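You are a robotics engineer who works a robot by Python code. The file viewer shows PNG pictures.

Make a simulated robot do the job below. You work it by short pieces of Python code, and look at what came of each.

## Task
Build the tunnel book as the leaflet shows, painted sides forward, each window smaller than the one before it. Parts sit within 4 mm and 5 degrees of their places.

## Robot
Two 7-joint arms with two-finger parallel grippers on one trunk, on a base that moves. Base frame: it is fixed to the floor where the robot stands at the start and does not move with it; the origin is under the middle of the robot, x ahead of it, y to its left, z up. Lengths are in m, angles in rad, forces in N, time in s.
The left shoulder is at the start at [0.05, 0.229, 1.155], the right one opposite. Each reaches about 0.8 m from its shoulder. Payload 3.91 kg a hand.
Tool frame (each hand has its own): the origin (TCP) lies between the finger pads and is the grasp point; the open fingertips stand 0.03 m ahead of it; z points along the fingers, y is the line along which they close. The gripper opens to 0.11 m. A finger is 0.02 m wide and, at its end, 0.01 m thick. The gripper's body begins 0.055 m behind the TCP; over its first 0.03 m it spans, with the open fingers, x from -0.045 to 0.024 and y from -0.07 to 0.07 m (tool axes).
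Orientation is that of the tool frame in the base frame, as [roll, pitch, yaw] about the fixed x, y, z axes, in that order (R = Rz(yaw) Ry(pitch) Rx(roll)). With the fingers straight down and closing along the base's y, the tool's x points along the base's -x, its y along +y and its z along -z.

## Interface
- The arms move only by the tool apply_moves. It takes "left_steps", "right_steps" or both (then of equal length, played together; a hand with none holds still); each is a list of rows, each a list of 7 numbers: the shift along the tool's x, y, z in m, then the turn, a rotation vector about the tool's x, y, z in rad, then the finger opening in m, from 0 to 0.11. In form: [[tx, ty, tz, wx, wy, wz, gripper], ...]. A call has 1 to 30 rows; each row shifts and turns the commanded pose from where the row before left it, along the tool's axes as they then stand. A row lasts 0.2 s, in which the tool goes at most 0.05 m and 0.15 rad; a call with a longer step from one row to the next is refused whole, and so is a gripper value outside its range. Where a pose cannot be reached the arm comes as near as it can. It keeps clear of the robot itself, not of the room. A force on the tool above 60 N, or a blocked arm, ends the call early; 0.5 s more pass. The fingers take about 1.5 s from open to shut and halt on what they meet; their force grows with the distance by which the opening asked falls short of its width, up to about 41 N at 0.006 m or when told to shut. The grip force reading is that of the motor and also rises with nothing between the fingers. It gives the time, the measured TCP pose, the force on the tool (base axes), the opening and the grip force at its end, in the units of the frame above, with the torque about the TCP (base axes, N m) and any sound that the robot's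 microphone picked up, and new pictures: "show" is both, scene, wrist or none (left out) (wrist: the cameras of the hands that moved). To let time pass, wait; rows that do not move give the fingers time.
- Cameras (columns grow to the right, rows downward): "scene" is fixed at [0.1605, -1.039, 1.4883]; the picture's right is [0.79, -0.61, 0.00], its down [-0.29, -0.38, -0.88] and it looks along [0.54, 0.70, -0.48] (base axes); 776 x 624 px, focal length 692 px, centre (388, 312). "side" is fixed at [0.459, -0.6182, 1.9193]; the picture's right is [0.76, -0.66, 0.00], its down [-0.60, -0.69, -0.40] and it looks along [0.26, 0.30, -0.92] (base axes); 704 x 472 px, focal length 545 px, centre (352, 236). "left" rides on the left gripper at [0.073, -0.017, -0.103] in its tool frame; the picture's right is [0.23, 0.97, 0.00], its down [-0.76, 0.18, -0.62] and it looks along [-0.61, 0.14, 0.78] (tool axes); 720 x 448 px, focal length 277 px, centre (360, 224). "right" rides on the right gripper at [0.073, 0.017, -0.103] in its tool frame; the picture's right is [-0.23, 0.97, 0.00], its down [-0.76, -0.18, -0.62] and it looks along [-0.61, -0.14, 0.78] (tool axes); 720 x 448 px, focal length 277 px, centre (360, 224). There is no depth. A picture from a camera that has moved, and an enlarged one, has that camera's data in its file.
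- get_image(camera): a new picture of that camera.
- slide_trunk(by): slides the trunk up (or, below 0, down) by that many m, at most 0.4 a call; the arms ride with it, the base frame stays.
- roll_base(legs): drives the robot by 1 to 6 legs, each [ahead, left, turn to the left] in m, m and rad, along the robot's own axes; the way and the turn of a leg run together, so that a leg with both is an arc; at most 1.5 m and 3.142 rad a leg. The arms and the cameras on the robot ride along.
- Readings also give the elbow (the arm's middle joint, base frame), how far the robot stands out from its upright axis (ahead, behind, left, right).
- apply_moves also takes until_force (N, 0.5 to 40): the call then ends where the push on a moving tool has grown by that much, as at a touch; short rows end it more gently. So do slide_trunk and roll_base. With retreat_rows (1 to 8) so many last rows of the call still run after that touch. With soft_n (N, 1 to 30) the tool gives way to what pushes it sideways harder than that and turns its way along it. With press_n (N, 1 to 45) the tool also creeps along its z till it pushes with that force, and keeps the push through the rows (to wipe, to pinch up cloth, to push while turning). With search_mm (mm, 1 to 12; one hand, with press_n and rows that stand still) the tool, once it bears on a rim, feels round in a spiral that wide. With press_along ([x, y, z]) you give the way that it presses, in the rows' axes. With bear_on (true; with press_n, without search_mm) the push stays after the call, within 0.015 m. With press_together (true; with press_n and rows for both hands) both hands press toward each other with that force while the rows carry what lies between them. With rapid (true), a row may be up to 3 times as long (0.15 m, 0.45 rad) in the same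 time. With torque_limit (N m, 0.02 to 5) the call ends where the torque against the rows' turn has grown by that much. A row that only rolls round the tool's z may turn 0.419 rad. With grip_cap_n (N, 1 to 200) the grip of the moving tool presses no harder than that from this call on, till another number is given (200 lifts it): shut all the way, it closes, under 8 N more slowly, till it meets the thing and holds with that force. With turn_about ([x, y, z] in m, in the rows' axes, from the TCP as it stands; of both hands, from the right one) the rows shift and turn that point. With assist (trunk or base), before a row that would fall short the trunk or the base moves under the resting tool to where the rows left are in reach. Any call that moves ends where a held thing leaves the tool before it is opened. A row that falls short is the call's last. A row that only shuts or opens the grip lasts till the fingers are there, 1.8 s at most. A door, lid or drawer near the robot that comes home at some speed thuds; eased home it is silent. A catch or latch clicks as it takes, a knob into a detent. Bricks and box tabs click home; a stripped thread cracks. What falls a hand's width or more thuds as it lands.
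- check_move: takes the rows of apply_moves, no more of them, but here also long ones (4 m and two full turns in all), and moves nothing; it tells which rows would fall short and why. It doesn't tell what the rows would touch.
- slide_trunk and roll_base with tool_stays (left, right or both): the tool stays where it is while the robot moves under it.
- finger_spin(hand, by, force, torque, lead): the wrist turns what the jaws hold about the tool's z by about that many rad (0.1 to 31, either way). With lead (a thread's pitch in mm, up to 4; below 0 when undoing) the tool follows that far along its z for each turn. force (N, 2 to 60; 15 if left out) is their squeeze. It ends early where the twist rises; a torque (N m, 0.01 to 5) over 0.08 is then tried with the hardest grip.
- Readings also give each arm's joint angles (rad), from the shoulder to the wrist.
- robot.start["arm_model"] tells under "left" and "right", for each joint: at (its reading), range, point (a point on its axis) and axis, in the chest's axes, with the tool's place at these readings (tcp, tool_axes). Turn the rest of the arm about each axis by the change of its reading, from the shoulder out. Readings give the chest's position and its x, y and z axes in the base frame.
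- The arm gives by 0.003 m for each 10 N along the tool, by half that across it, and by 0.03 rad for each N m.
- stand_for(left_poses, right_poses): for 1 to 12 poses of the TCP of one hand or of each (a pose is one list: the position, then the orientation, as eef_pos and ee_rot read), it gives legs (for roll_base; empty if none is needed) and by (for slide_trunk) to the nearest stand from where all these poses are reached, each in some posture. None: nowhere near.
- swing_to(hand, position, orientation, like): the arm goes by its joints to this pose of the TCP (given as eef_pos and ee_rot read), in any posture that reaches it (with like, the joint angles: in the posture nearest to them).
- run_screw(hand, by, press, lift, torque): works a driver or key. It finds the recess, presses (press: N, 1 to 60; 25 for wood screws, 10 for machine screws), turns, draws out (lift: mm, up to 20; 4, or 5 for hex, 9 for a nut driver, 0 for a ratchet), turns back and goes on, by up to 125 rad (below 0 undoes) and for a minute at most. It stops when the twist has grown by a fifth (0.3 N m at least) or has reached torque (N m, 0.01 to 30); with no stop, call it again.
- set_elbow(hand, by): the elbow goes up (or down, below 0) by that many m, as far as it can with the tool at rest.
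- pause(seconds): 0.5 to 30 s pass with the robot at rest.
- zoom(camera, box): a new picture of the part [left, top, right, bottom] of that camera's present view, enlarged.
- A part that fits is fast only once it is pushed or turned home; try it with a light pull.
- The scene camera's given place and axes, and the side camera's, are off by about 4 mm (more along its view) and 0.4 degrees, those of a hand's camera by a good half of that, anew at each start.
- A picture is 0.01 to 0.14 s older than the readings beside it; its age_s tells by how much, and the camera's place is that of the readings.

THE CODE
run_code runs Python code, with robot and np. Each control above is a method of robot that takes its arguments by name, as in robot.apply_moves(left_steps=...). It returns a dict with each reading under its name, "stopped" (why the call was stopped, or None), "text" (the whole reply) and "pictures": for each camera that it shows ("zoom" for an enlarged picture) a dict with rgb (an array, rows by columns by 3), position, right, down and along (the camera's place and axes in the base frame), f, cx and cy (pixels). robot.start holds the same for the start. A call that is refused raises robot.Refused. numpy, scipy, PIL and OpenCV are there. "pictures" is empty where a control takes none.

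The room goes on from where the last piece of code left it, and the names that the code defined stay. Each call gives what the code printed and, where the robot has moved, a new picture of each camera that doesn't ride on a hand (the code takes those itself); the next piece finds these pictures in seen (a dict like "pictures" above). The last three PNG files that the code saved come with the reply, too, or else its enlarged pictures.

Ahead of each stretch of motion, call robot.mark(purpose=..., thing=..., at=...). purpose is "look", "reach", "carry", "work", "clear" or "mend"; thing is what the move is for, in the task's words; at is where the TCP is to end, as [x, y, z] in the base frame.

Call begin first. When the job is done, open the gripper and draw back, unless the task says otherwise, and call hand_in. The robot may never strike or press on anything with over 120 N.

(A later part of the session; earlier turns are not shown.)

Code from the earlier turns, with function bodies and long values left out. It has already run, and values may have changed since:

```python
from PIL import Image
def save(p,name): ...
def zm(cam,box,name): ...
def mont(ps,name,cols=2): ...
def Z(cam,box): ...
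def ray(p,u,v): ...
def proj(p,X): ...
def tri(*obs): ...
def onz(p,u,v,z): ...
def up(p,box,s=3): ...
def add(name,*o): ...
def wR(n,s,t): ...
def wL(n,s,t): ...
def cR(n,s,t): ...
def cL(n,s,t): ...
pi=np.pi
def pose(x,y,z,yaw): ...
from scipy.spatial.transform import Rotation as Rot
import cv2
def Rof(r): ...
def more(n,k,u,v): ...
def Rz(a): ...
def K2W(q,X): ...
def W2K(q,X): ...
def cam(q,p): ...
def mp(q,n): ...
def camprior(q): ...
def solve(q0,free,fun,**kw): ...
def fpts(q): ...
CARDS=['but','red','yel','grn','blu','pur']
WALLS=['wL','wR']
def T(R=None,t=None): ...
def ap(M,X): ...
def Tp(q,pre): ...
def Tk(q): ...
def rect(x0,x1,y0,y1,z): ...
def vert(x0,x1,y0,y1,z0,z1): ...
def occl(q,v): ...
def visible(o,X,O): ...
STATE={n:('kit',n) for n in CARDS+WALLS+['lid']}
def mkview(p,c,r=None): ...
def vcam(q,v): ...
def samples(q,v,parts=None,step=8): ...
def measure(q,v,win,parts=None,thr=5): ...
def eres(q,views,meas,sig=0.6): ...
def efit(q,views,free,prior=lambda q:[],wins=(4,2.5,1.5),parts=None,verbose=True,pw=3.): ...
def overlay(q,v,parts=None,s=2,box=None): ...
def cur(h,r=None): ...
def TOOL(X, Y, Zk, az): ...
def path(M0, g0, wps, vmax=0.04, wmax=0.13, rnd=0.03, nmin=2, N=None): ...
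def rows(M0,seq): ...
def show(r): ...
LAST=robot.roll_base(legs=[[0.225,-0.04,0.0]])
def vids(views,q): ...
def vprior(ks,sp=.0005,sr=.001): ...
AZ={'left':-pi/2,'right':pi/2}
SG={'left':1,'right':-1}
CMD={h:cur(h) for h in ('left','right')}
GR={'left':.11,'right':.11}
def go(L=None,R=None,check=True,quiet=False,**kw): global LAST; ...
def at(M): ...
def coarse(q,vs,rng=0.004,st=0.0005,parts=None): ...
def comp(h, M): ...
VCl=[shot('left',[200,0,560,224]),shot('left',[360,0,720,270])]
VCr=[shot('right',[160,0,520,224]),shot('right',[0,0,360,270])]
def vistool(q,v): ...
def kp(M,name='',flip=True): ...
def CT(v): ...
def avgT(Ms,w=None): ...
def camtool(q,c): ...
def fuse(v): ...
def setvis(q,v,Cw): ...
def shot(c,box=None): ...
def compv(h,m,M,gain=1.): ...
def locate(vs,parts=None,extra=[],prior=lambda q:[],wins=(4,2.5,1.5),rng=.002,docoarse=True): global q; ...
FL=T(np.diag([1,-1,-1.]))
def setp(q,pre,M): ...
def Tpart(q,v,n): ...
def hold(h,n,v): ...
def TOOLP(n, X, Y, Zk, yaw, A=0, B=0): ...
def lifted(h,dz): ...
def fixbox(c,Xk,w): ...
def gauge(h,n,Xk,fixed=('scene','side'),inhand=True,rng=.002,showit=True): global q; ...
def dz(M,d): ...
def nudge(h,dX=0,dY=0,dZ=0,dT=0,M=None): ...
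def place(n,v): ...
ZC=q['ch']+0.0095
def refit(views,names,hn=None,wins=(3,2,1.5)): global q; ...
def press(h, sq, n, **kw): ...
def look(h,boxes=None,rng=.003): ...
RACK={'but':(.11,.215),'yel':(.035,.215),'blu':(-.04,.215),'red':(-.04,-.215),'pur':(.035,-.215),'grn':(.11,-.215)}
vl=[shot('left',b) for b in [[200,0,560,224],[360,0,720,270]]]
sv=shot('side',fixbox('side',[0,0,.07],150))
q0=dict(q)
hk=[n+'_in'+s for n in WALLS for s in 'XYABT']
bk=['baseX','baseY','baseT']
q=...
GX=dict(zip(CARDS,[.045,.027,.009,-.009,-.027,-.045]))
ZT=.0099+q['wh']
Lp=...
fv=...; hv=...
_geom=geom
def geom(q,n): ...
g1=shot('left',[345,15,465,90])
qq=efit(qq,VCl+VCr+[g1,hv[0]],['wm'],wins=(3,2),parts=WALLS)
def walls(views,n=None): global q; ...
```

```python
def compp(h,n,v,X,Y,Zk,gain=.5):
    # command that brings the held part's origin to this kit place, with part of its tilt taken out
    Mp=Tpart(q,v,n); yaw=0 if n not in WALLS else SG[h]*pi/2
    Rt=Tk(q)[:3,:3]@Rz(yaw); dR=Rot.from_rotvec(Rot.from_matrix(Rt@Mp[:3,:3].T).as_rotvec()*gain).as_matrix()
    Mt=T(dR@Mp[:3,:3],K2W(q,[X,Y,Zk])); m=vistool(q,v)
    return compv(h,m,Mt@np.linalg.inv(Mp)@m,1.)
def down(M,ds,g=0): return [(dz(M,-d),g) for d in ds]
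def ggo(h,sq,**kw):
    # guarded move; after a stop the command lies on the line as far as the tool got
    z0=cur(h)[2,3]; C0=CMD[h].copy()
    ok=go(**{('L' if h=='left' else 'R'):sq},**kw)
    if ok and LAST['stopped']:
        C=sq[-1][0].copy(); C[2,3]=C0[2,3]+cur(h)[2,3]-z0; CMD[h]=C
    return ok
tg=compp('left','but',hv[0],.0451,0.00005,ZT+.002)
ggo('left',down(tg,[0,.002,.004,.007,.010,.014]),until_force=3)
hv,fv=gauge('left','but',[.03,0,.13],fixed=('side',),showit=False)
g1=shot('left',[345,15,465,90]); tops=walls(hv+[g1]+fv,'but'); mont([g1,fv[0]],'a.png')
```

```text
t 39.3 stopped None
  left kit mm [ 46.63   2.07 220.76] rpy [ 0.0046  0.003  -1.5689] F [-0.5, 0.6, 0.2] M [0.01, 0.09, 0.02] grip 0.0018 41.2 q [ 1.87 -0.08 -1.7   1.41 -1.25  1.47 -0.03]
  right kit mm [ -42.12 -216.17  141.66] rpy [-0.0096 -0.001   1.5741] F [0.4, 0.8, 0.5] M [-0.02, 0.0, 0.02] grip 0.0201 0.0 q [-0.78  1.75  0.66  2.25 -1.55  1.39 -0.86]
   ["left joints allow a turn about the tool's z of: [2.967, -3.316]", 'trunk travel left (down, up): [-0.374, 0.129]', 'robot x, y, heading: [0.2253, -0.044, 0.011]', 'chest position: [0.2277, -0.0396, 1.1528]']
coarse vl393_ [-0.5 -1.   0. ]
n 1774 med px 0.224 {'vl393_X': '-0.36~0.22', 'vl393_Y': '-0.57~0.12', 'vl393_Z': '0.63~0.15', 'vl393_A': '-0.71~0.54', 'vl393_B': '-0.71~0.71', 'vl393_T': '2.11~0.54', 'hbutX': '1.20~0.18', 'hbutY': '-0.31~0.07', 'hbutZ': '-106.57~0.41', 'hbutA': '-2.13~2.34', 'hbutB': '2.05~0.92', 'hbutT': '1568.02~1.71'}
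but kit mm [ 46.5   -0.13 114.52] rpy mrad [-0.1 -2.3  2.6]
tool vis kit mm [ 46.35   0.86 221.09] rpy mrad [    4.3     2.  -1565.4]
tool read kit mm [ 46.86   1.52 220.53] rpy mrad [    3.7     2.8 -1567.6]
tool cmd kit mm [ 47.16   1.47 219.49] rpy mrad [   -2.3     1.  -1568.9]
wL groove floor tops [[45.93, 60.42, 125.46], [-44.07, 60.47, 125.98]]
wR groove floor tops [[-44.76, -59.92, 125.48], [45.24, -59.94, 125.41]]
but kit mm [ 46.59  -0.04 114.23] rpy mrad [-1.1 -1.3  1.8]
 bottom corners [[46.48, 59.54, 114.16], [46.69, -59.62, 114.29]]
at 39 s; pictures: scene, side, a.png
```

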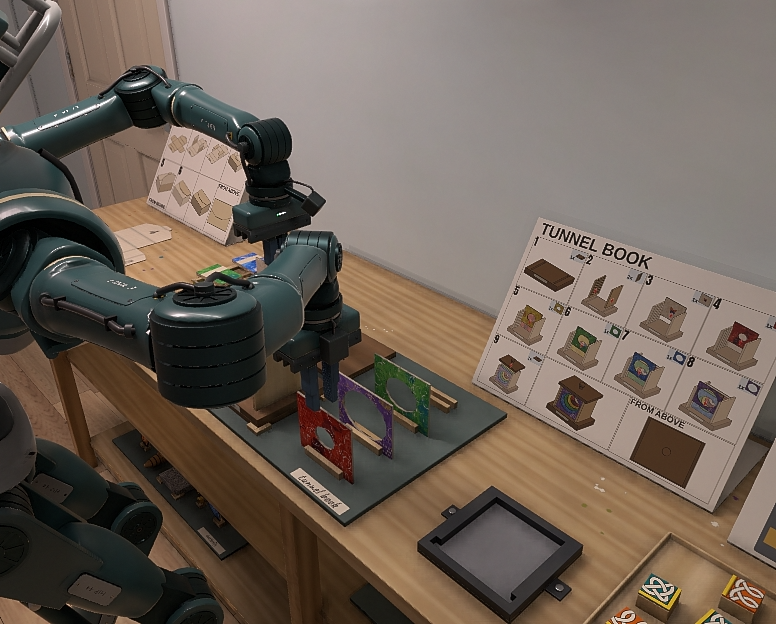

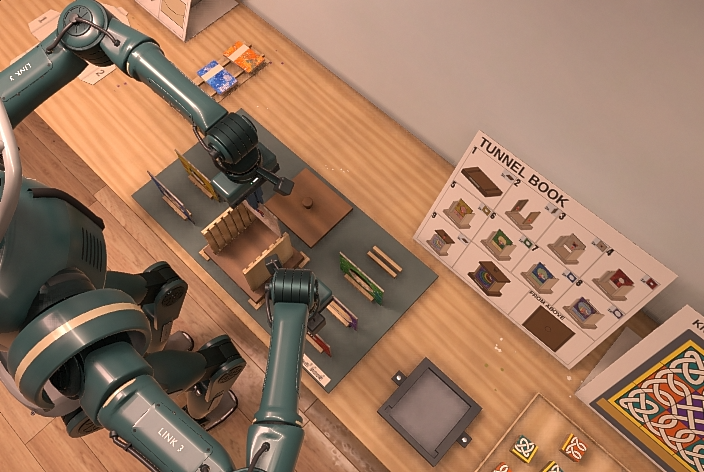

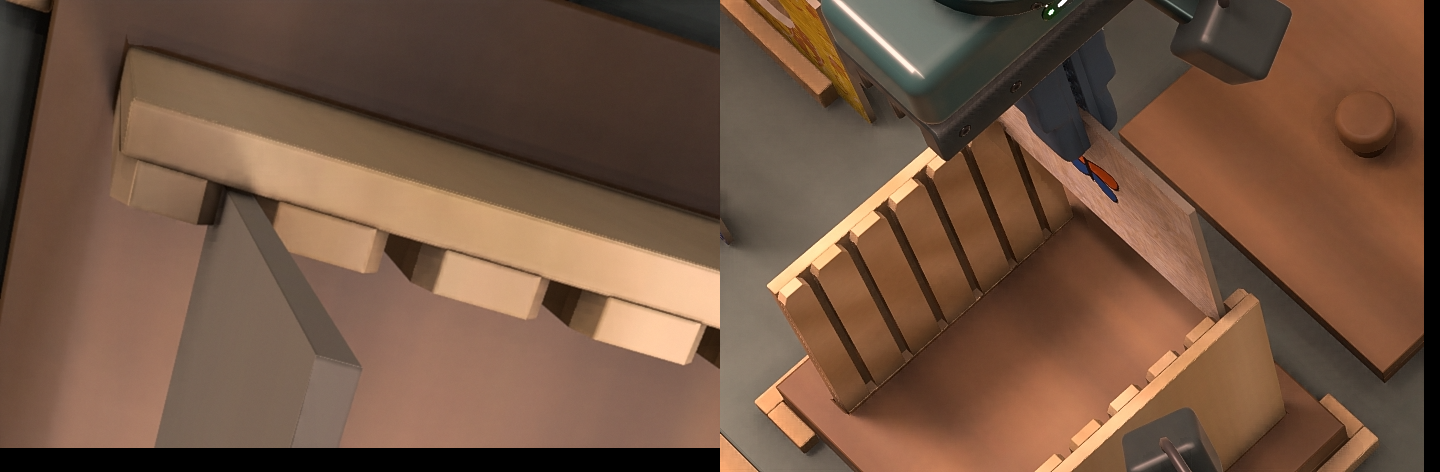

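```python
M=nudge('left',dX=-.0012)
robot.mark(purpose='work',thing='butterfly card',at=at(dz(M,-.0925)))
ggo('left',down(M,[.004,.015,.03,.045,.06,.075,.085,.089,.092,.094,.096]),until_force=5)
hv,fv=gauge('left','but',[.03,0,.1],fixed=('side',),showit=False)
tops=walls(hv+fv,'but'); mont([overlay(q,v,s=1) for v in hv[:2]+fv],'a.png')
```

```text
t 44.2 stopped stopped in row 11 (left hand): the force on the tool changed by as much as was asked; the commanded pose now lies on the row's line, as far along as the tool got
  left kit mm [ 44.09   0.7  129.76] rpy [ 0.0016 -0.001  -1.5669] F [0.3, 0.3, 0.8] M [0.05, 0.02, 0.03] grip 0.0018 41.8 q [ 1.73 -0.09 -1.83  1.43 -1.38  1.33  0.  ]
  right kit mm [ -42.23 -216.26  141.66] rpy [-0.0096 -0.001   1.5741] F [0.9, 0.4, -0.2] M [0.01, 0.01, -0.03] grip 0.0201 0.1 q [-0.78  1.75  0.66  2.25 -1.55  1.39 -0.86]
   ["left joints allow a turn about the tool's z of: [2.967, -3.142]", 'trunk travel left (down, up): [-0.373, 0.13]', 'robot x, y, heading: [0.2253, -0.044, 0.011]', 'chest position: [0.2276, -0.0397, 1.1528]', "stopped in row 11 (left hand): the force on the tool changed by as much as was asked; the commanded pose now lies on the row's line, as far along as the tool got"]
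coarse vl442_ [ 1.   0.5 -1. ]
n 1594 med px 0.245 {'vl442_X': '1.14~0.09', 'vl442_Y': '0.86~0.05', 'vl442_Z': '-0.23~0.10', 'vl442_A': '-4.17~0.38', 'vl442_B': '-0.40~0.51', 'vl442_T': '0.44~0.43', 'hbutX': '1.16~0.70', 'hbutY': '-0.23~0.08', 'hbutZ': '-106.62~0.36', 'hbutA': '-1.86~4.76', 'hbutB': '0.63~1.18', 'hbutT': '1567.66~2.59'}
but kit mm [45.5 -0.6 22. ] rpy mrad [-6.7  0.3 -0.6]
tool vis kit mm [ 45.69   1.08 128.61] rpy mrad [    0.3    -4.9 -1568.2]
tool read kit mm [ 44.51   0.78 129.16] rpy mrad [    0.3    -0.7 -1568.7]
tool cmd kit mm [ 45.96   1.47 128.49] rpy mrad [   -2.3     1.  -1568.9]
wL groove floor tops [[45.42, 59.84, 125.6], [-44.58, 59.95, 125.84]]
wR groove floor tops [[-44.78, -60.34, 125.44], [45.22, -60.21, 125.45]]
but kit mm [45.47 -0.58 22.25] rpy mrad [-4.2 -0.3  0.3]
 bottom corners [[45.45, 59.0, 22.0], [45.49, -60.16, 22.5]]
at 44 s; pictures: scene, side, a.png
```

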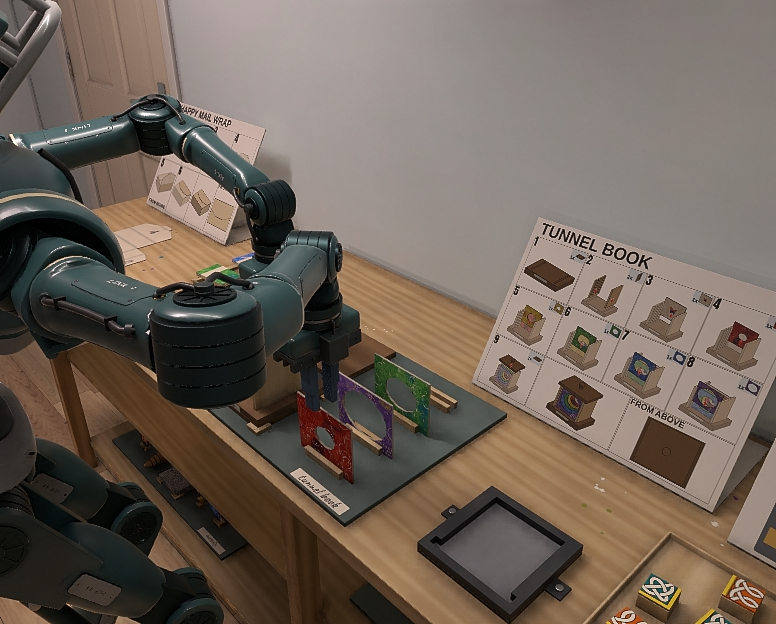

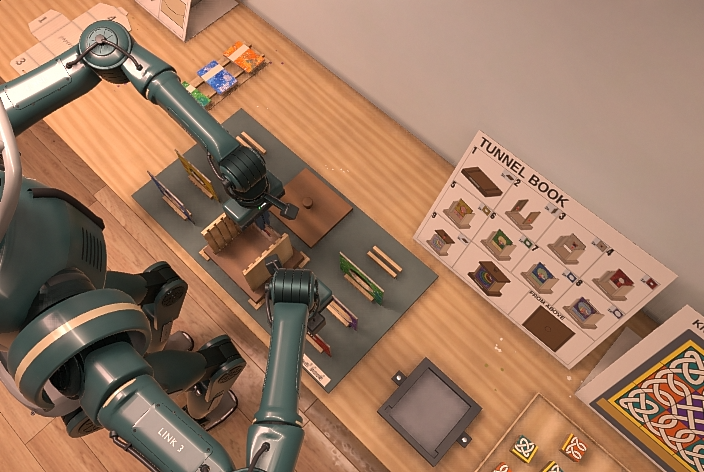

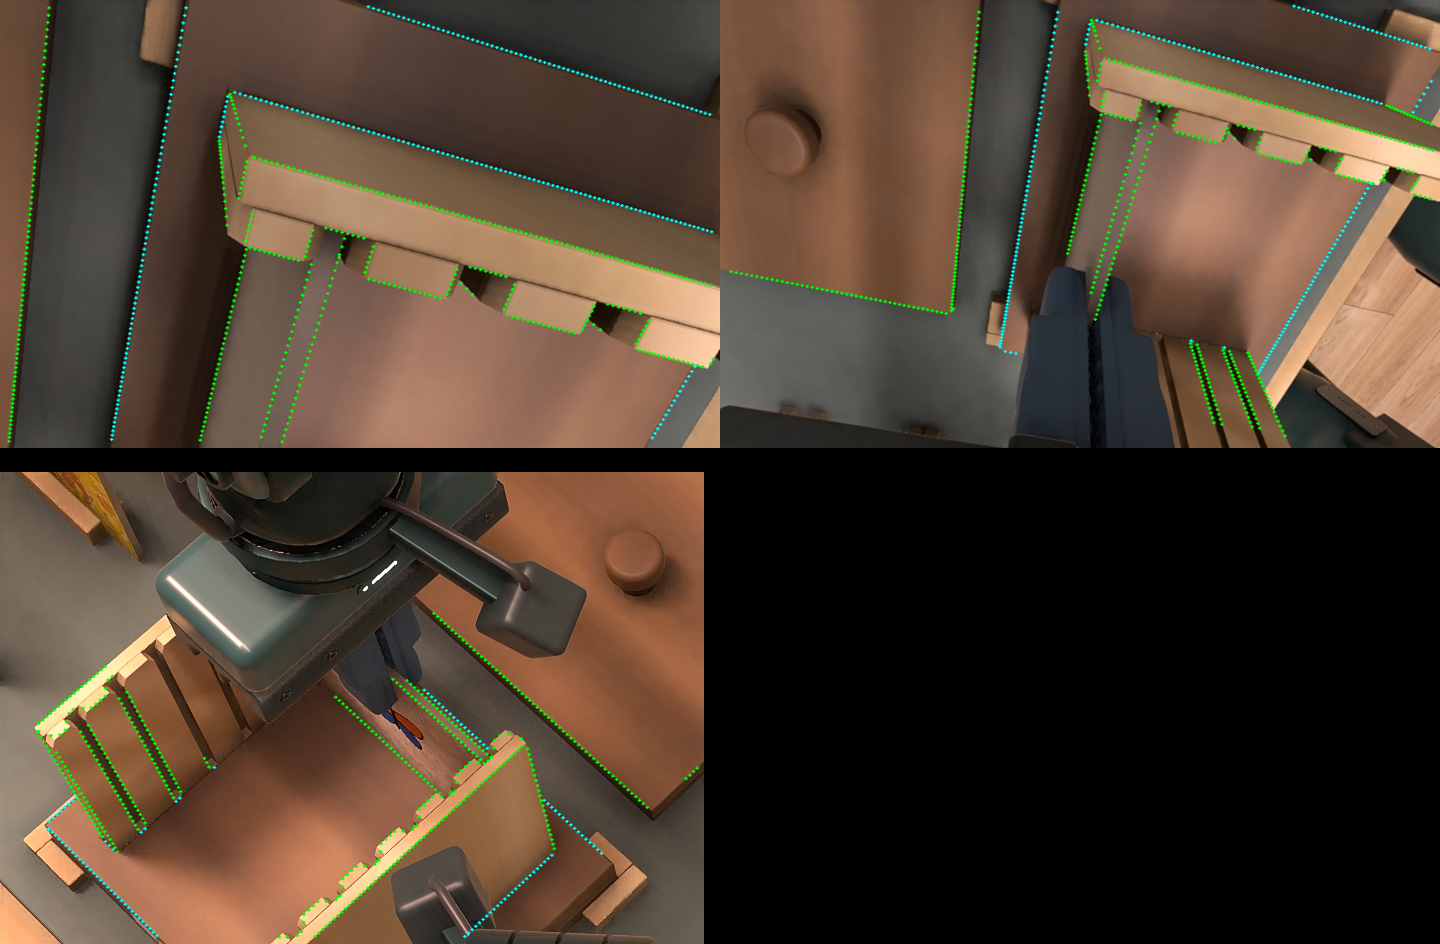

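```python
def seat(n): 
    for s,x in zip('XYZABT',[GX[n]+.0001,0,q['bh'],0,0,0]): q[n+'_in'+s]=x
    STATE[n]=('kit',n+'_in')
OTHER={'left':'right','right':'left'}
def leave_and_reach(h,n,nxt,vo,no,og=.009):
    # h lets go of n and goes above its next card; the other hand goes down onto card no
    o=OTHER[h]; seat(n)
    robot.mark(purpose='clear',thing=NAME[n],at=at(dz(CMD[h],.05)))
    go(**{('L' if h=='left' else 'R'):[(CMD[h],og)]},quiet=True)
    if isinstance(nxt,str):
        X,Y=RACK[nxt]; w=[(dz(CMD[h],.05),og),(TOOL(X,Y*.93,.178,AZ[h]),.02),(TOOL(X,Y,ZC+.04,AZ[h]),.02)]
    else: w=[(dz(CMD[h],.05),og)]+nxt
    A=path(CMD[h],og,w,vmax=.035,rnd=.015)
    B=None
    if no:
        tg=compv(o,vistool(q,vo),TOOL(*RACK[no],ZC,AZ[o]),.6)
        B=path(CMD[o],GR[o],[(tg,.014)],N=5); B=[(CMD[o],GR[o])]*(len(A)-5)+B
        robot.mark(purpose='reach',thing=NAME[no],at=at(tg))
    return go(*((A,B) if h=='left' else (B,A)))
NAME=dict(but='butterfly card',red='red card',yel='yellow card',grn='green card',blu='blue card',pur='purple card')
vr=look('right')
if leave_and_reach('left','but','yel',vr[0],'red'):
    vr=look('right'); sv=shot('side',fixbox('side',[0,0,.07],150)); mont([overlay(q,vr[0],s=1),sv],'a.png')
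```

```text
coarse vr442_ [-0.5  0.5  0. ]
n 644 med px 0.092 {'vr442_X': '-0.58~0.13', 'vr442_Y': '0.69~0.24', 'vr442_Z': '0.43~0.14', 'vr442_A': '0.44~1.15', 'vr442_B': '0.34~0.85', 'vr442_T': '-0.42~0.68'}
tool vis kit mm [ -42.58 -215.65  141.25] rpy mrad [  -8.8   -1.5 1573.4]
tool read kit mm [ -42.   -216.44  140.85] rpy mrad [  -9.1   -1.  1573.8]
tool cmd kit mm [ -40.   -215.    141.02] rpy mrad [   0.     0.  1570.8]
t 47.4 stopped None
  left kit mm [ 33.98 214.29 146.16] rpy [-0.0006  0.     -1.5679] F [0.0, -0.5, -0.7] M [-0.01, 0.04, 0.0] grip 0.0195 0.0 q [ 1.82  0.6  -1.88  2.08 -1.47  1.33 -0.05]
  right kit mm [ -40.72 -216.21  104.56] rpy [-0.0046 -0.003   1.5711] F [0.0, 0.4, 0.1] M [-0.02, -0.01, 0.0] grip 0.015 0.1 q [-0.86  1.8   0.6   2.23 -1.62  1.26 -0.84]
   ["left joints allow a turn about the tool's z of: [2.967, -3.316]", "right joints allow a turn about the tool's z of: [3.84, -2.094]", 'trunk travel left (down, up): [-0.373, 0.13]', 'robot x, y, heading: [0.2253, -0.044, 0.011]', 'chest position: [0.2289, -0.0401, 1.1545]']
coarse vr474_ [0.  0.5 1. ]
n 460 med px 0.104 {'vr474_X': '-0.23~0.10', 'vr474_Y': '0.51~0.18', 'vr474_Z': '1.07~0.11', 'vr474_A': '-0.51~1.09', 'vr474_B': '-1.09~0.77', 'vr474_T': '1.23~0.79'}
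tool vis kit mm [ -40.31 -214.77  105.99] rpy mrad [  -6.2   -3.2 1572.5]
tool read kit mm [ -40.32 -215.21  104.9 ] rpy mrad [  -5.2   -3.8 1571.2]
tool cmd kit mm [ -37.42 -214.35  106.08] rpy mrad [   5.3    0.9 1569.3]
at 47 s; pictures: scene, side, a.png
```

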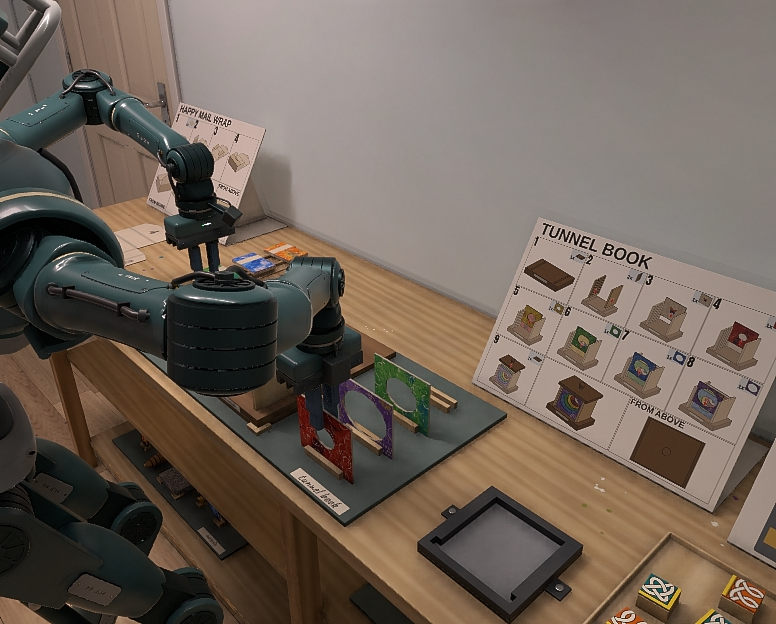

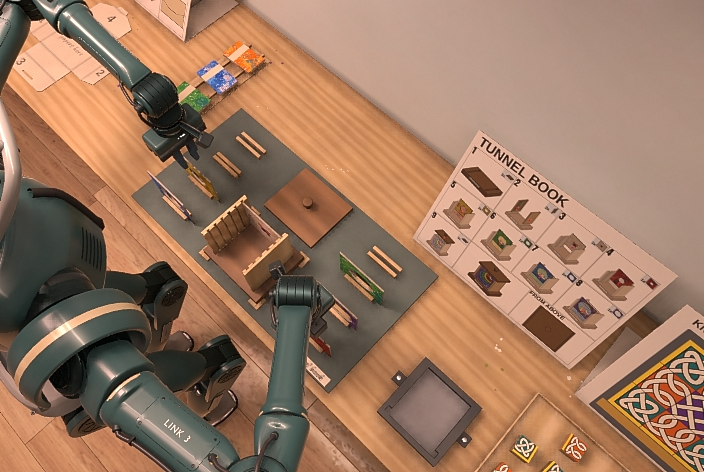

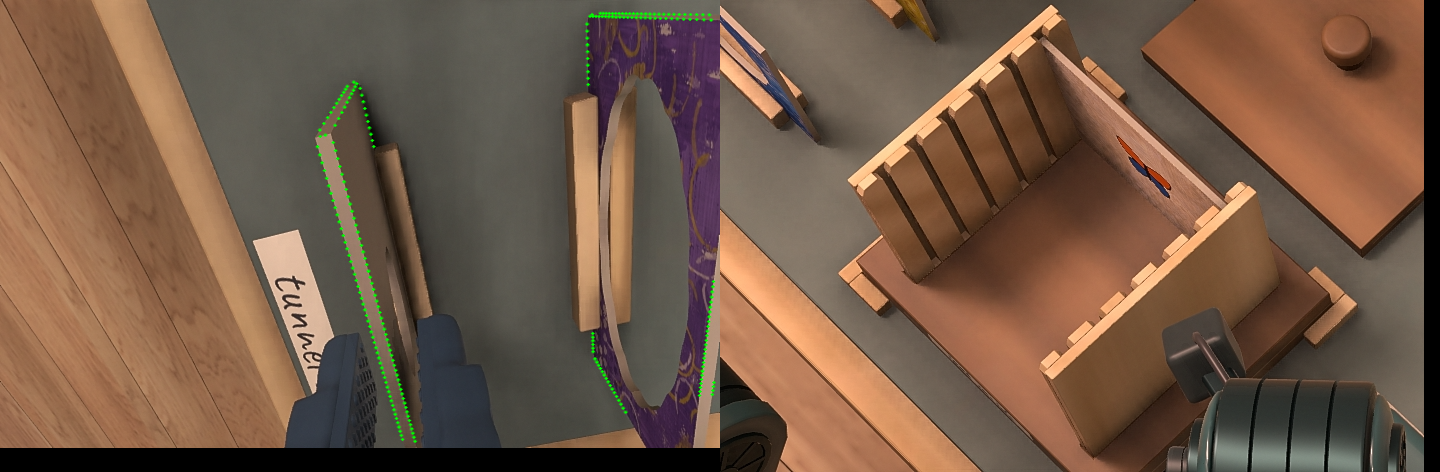

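```python
def grab(h,n):
    go(**{('L' if h=='left' else 'R'):[(CMD[h],0.),(CMD[h],0.)]},quiet=True)
    print('grip',LAST[h+'_grip_width'],LAST[h+'_grip_force'],LAST[h+'_force'])
    vs=[shot(h,b) for b in {'left':[[200,0,560,224],[360,0,720,270],[0,0,360,224]],'right':[[160,0,520,224],[0,0,360,270],[360,0,720,224]]}[h]]
    locate(vs); refit(vs,[n]); hold(h,n,vs[0]); return vs
def carry(h,n,hover=.003):
    X,Y=RACK[n]; s=SG[h]
    Xm=X+np.clip(GX[n]-X,-.01,.01)
    w=[(lifted(h,.06),0),(TOOLP(n,Xm,s*.17,.142,0),0),(TOOLP(n,GX[n],s*.004,.152,0),0),(TOOLP(n,GX[n],0,ZT+hover+.006,0),0)]
    A=path(CMD[h],0,w,vmax=.03,rnd=.015); A+=down(A[-1][0],[.003,.005,.006])
    print([np.round(W2K(q,(M@FL@Tp(q,'h'+n))[:3,3])*1000).astype(int).tolist() for M,g in A])
    robot.mark(purpose='carry',thing=NAME[n],at=at(A[-1][0]))
    return go(**{('L' if h=='left' else 'R'):A})
def check(h,n,fixed=('side',)):
    global hv,fv,tops
    hv,fv=gauge(h,n,[.0,0,.12],fixed=fixed,showit=False)
    g1=shot(h,[345,15,465,90] if h=='left' else [255,15,375,90]); tops=walls(hv+[g1]+fv,n)
    mont([g1,overlay(q,hv[0],s=1),overlay(q,hv[1],s=1)]+[overlay(q,v,s=1) for v in fv[:1]],'a.png')
vs=grab('right','red')
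m=vistool(q,vs[0]); CMD['right']=T(Tk(q)[:3,:3]@Rot.from_euler('xyz',[-.0042,-.0023,1.5723]).as_matrix()@np.diag([1,-1,-1.]),m[:3,3])
if LAST['right_grip_width']>.001 and carry('right','red'): check('right','red',fixed=('scene',))
```

```text
grip 0.0016 41.1 [0.4, -0.3, -0.4]
coarse vr481_ [0.  0.5 1. ]
n 421 med px 0.286 {'vr481_X': '-0.09~0.12', 'vr481_Y': '0.63~0.20', 'vr481_Z': '0.49~0.14', 'vr481_A': '-1.48~1.19', 'vr481_B': '-2.60~0.93', 'vr481_T': '0.09~0.95'}
red kit mm [ -40.09 -215.02   -0.09] rpy mrad [-0.6 -4.  -0.4]
in hand red {'X': -0.55, 'Y': 0.36, 'Z': -106.14, 'A': -3.69, 'B': 1.69, 'T': -1572.9}
[[-40, -215, 10], [-40, -215, 32], [-40, -213, 61], [-37, -201, 86], [-34, -187, 111], [-30, -172, 135], [-23, -149, 143], [-13, -122, 145], [-4, -95, 147], [5, -67, 148], [15, -40, 150], [24, -14, 151], [27, -2, 142], [27, 0, 135], [27, 0, 132], [27, 0, 130], [27, 0, 129]]
t 51.7 stopped None
  left kit mm [ 34.35 213.95 146.26] rpy [-0.0006  0.     -1.5679] F [0.2, 0.4, 0.9] M [-0.01, 0.01, -0.01] grip 0.0195 0.1 q [ 1.82  0.6  -1.88  2.08 -1.46  1.33 -0.05]
  right kit mm [ 28.71   0.54 235.96] rpy [-0.0076 -0.003   1.5721] F [-0.5, -0.1, -0.6] M [-0.01, -0.04, 0.0] grip 0.0016 41.3 q [-0.94  2.56  1.12  2.01 -1.13  1.3  -0.41]
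   ["right joints allow a turn about the tool's z of: [3.316, -2.618]", 'trunk travel left (down, up): [-0.373, 0.13]', 'robot x, y, heading: [0.2253, -0.044, 0.011]', 'chest position: [0.2283, -0.0406, 1.1526]']
coarse vr517_ [-0.5 -1.  -1. ]
n 2411 med px 0.261 {'vr517_X': '-0.83~0.16', 'vr517_Y': '-0.67~0.17', 'vr517_Z': '-0.27~0.18', 'vr517_A': '-1.00~0.71', 'vr517_B': '-1.52~0.54', 'vr517_T': '-0.60~0.52', 'hredX': '-0.59~0.12', 'hredY': '0.12~0.07', 'hredZ': '-105.62~0.21', 'hredA': '-3.70~1.66', 'hredB': '0.92~0.77', 'hredT': '-1570.81~1.05'}
red kit mm [ 29.06  -0.8  130.07] rpy mrad [-1.9 -7.4  1.1]
tool vis kit mm [ 28.3   -0.41 235.68] rpy mrad [  -8.3   -1.8 1572. ]
tool read kit mm [ 29.08   0.29 235.9 ] rpy mrad [  -6.9   -3.  1572.6]
tool cmd kit mm [ 27.18   0.16 234.66] rpy mrad [  -1.7   -3.7 1572.9]
wL groove floor tops [[45.15, 59.82, 125.7], [-44.85, 59.83, 125.74]]
wR groove floor tops [[-44.83, -59.95, 125.44], [45.17, -59.93, 125.45]]
red kit mm [ 29.01  -0.89 130.17] rpy mrad [ 0.3 -8.   0.9]
 bottom corners [[28.96, 58.69, 130.19], [29.06, -60.47, 130.16]]
at 52 s; pictures: scene, side, a.png
```

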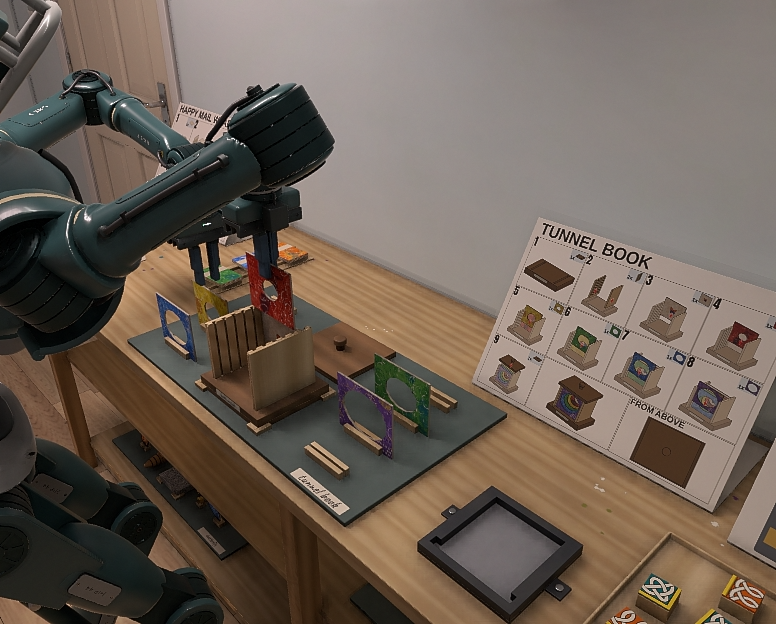

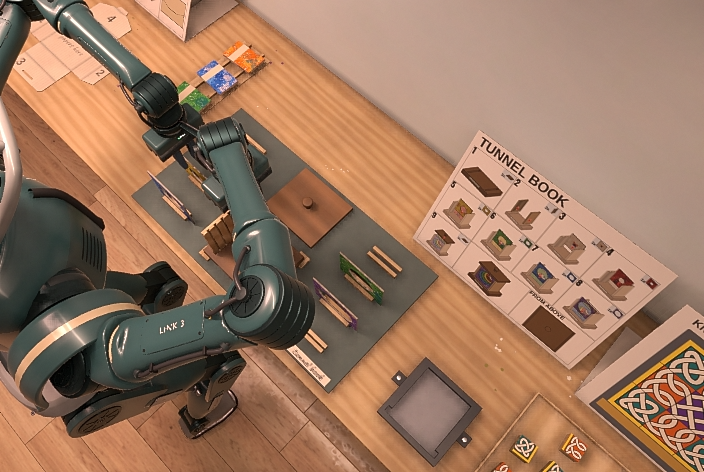

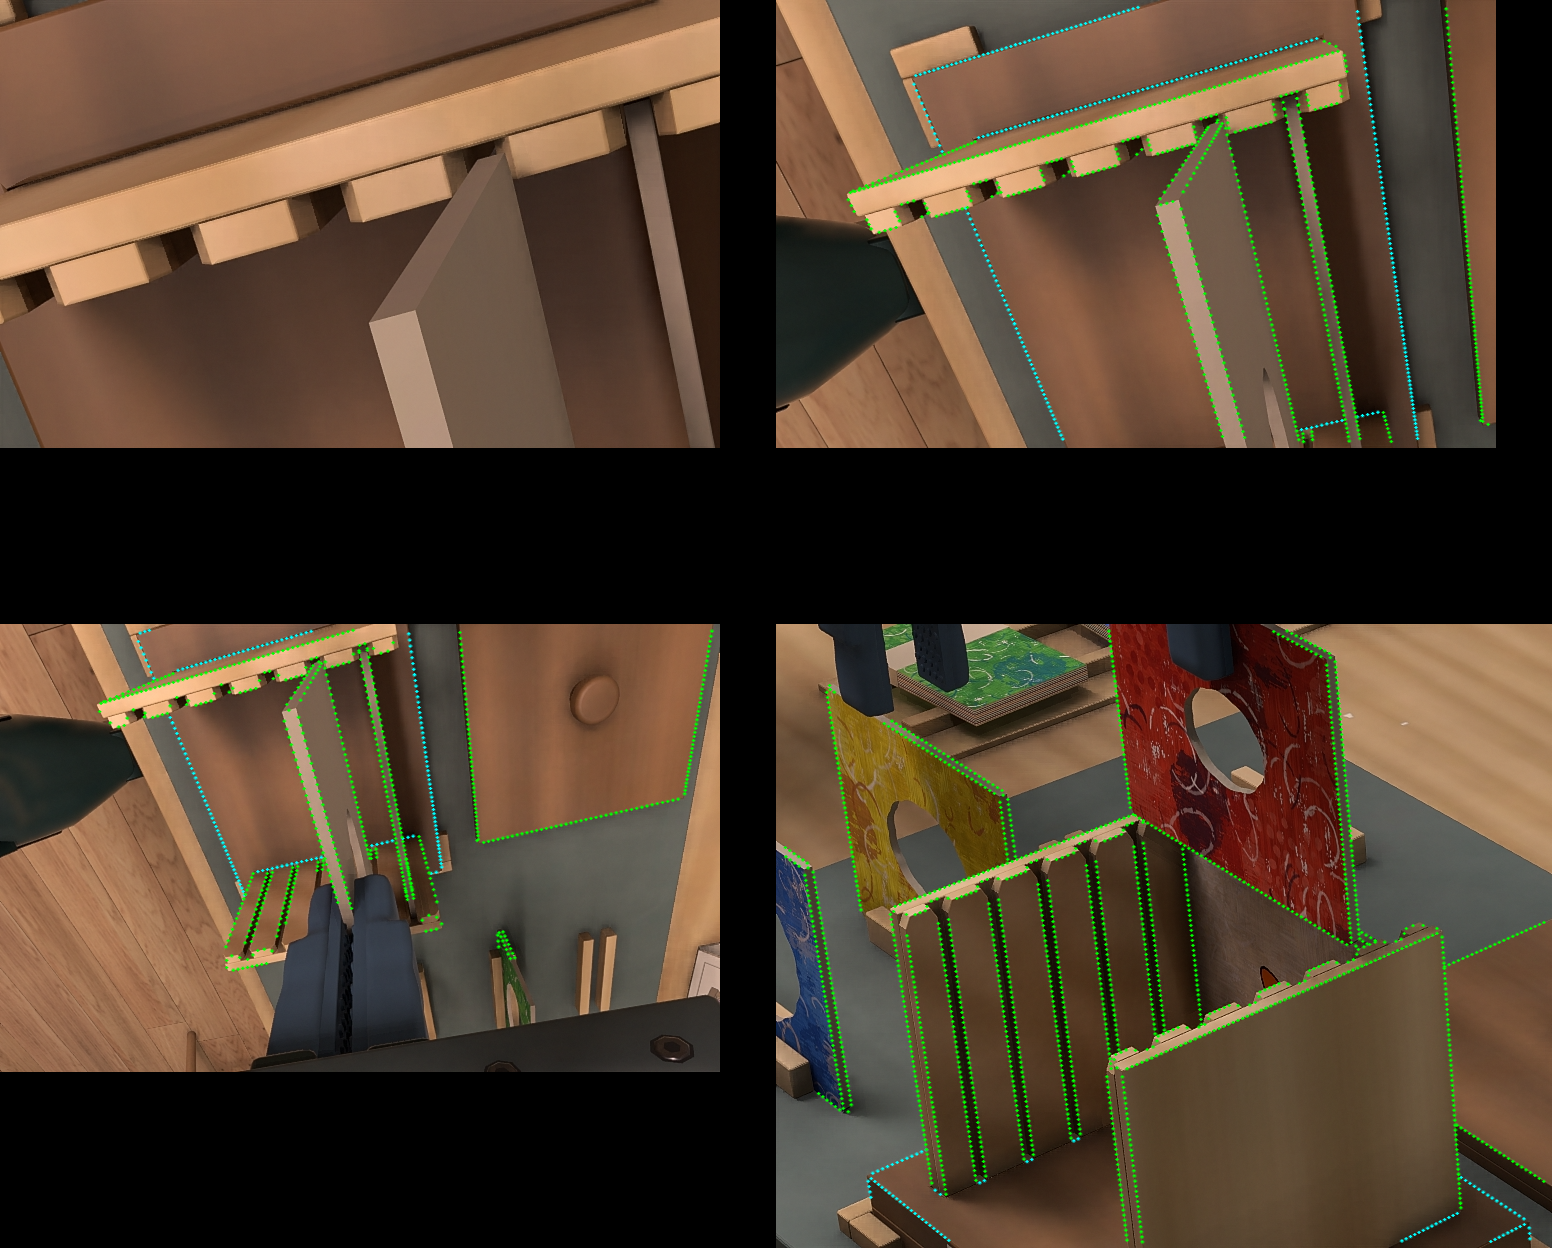

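```python
sv=shot('side',[150,90,267,169]); c=cam(q,sv); im=sv['rgb'].copy(); Cw=cur('left')@camtool(q,'left')
for x in (.073,.09,.105,.12):
    for z in (-.1,-.12,-.14):
        u=proj(c,ap(cur('left'),[x,-.017,z])); cv2.circle(im,(int(u[0]),int(u[1])),3,(0,255,0),-1); cv2.putText(im,'%d,%d'%(x*1000,z*1000),(int(u[0])+4,int(u[1])),0,.35,(255,255,0))
Image.fromarray(im).save('a.png')
tg=compp('right','red',hv[0],.0272,-0.00005,ZT+.002,.6)
print(robot.check_move(right_steps=rows(CMD['right'],down(tg,[0,.03,.06,.09,.108])))['text'])
```

```text
right hand would fall short: row 4, 5 (row 4: joint 1, 2 at its end (1 is at the shoulder); short by 0.011 m and 0.0 rad; another posture of the arm reaches the last pose; with assist the robot looks for a place from which the rows are in reach)
at 52 s; pictures: scene, side, a.png
```

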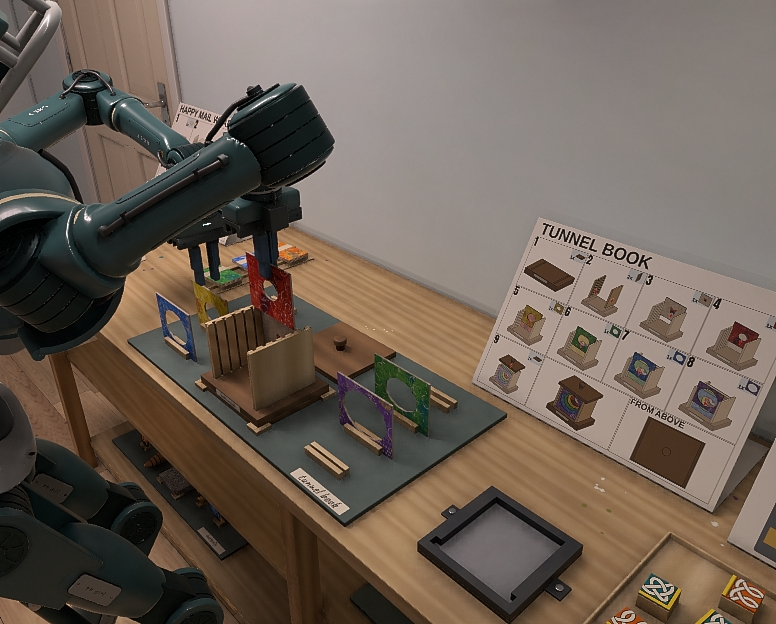

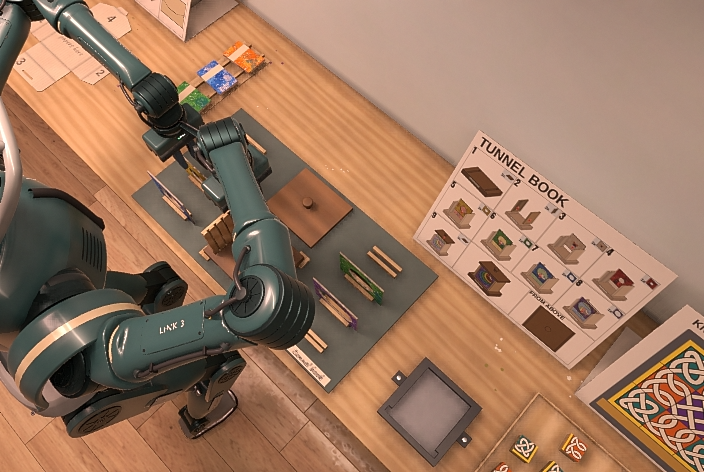

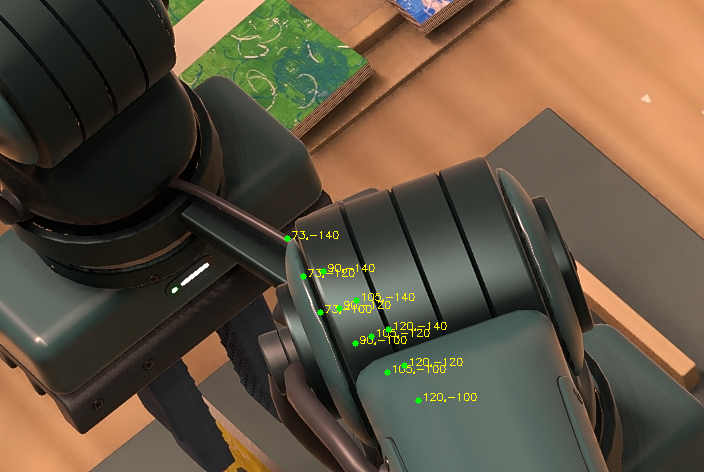

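```python
import os,glob
fs=sorted(glob.glob('*zoom*.png')); print(len(fs),fs[-5:])
cand=[]
for f in fs:
    im=Image.open(f)
    if im.size==(704,472): cand.append(f)
print(cand, Image.open(cand[-1]).info)
mont([np.array(Image.open(f).convert('RGB')) for f in cand[-4:]],'a.png')
```

```text
0 []
Traceback (most recent call last):
  File "code42", line 8, in <module>
    print(cand, Image.open(cand[-1]).info)
                           ~~~~^^^^
IndexError: list index out of range
at 52 s; pictures: none, as the robot has not moved
```

```python
print(os.getcwd(),os.listdir('.')[:20])
sv2=shot('scene',[150,150,330,295])
# stored pictures of the start show the housings too
def dots(v,Mt,y):
    c=cam(q,v); im=v['rgb'].copy()
    for x in (.073,.09,.105,.12):
        for z in (-.1,-.12,-.14):
            u=proj(c,ap(Mt,[x,y,z])); cv2.circle(im,(int(u[0]),int(u[1])),2,(0,255,0),-1)
    return im
mont([dots(sv2,cur('left'),-.017),dots(sv2,cur('right'),.017)],'a.png')
```

```text
/workdir/runs/start0 ['l1.png', 'leaf2.png', 'now.json', '.link', 'leaf.png', 'l2.png', '.new', 'parts.png', 'a.png', 'l3.png', '.mark', 'c.png', '.shown', 'printed.txt', 'pics', 'b.png']
at 52 s; pictures: a.png
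```

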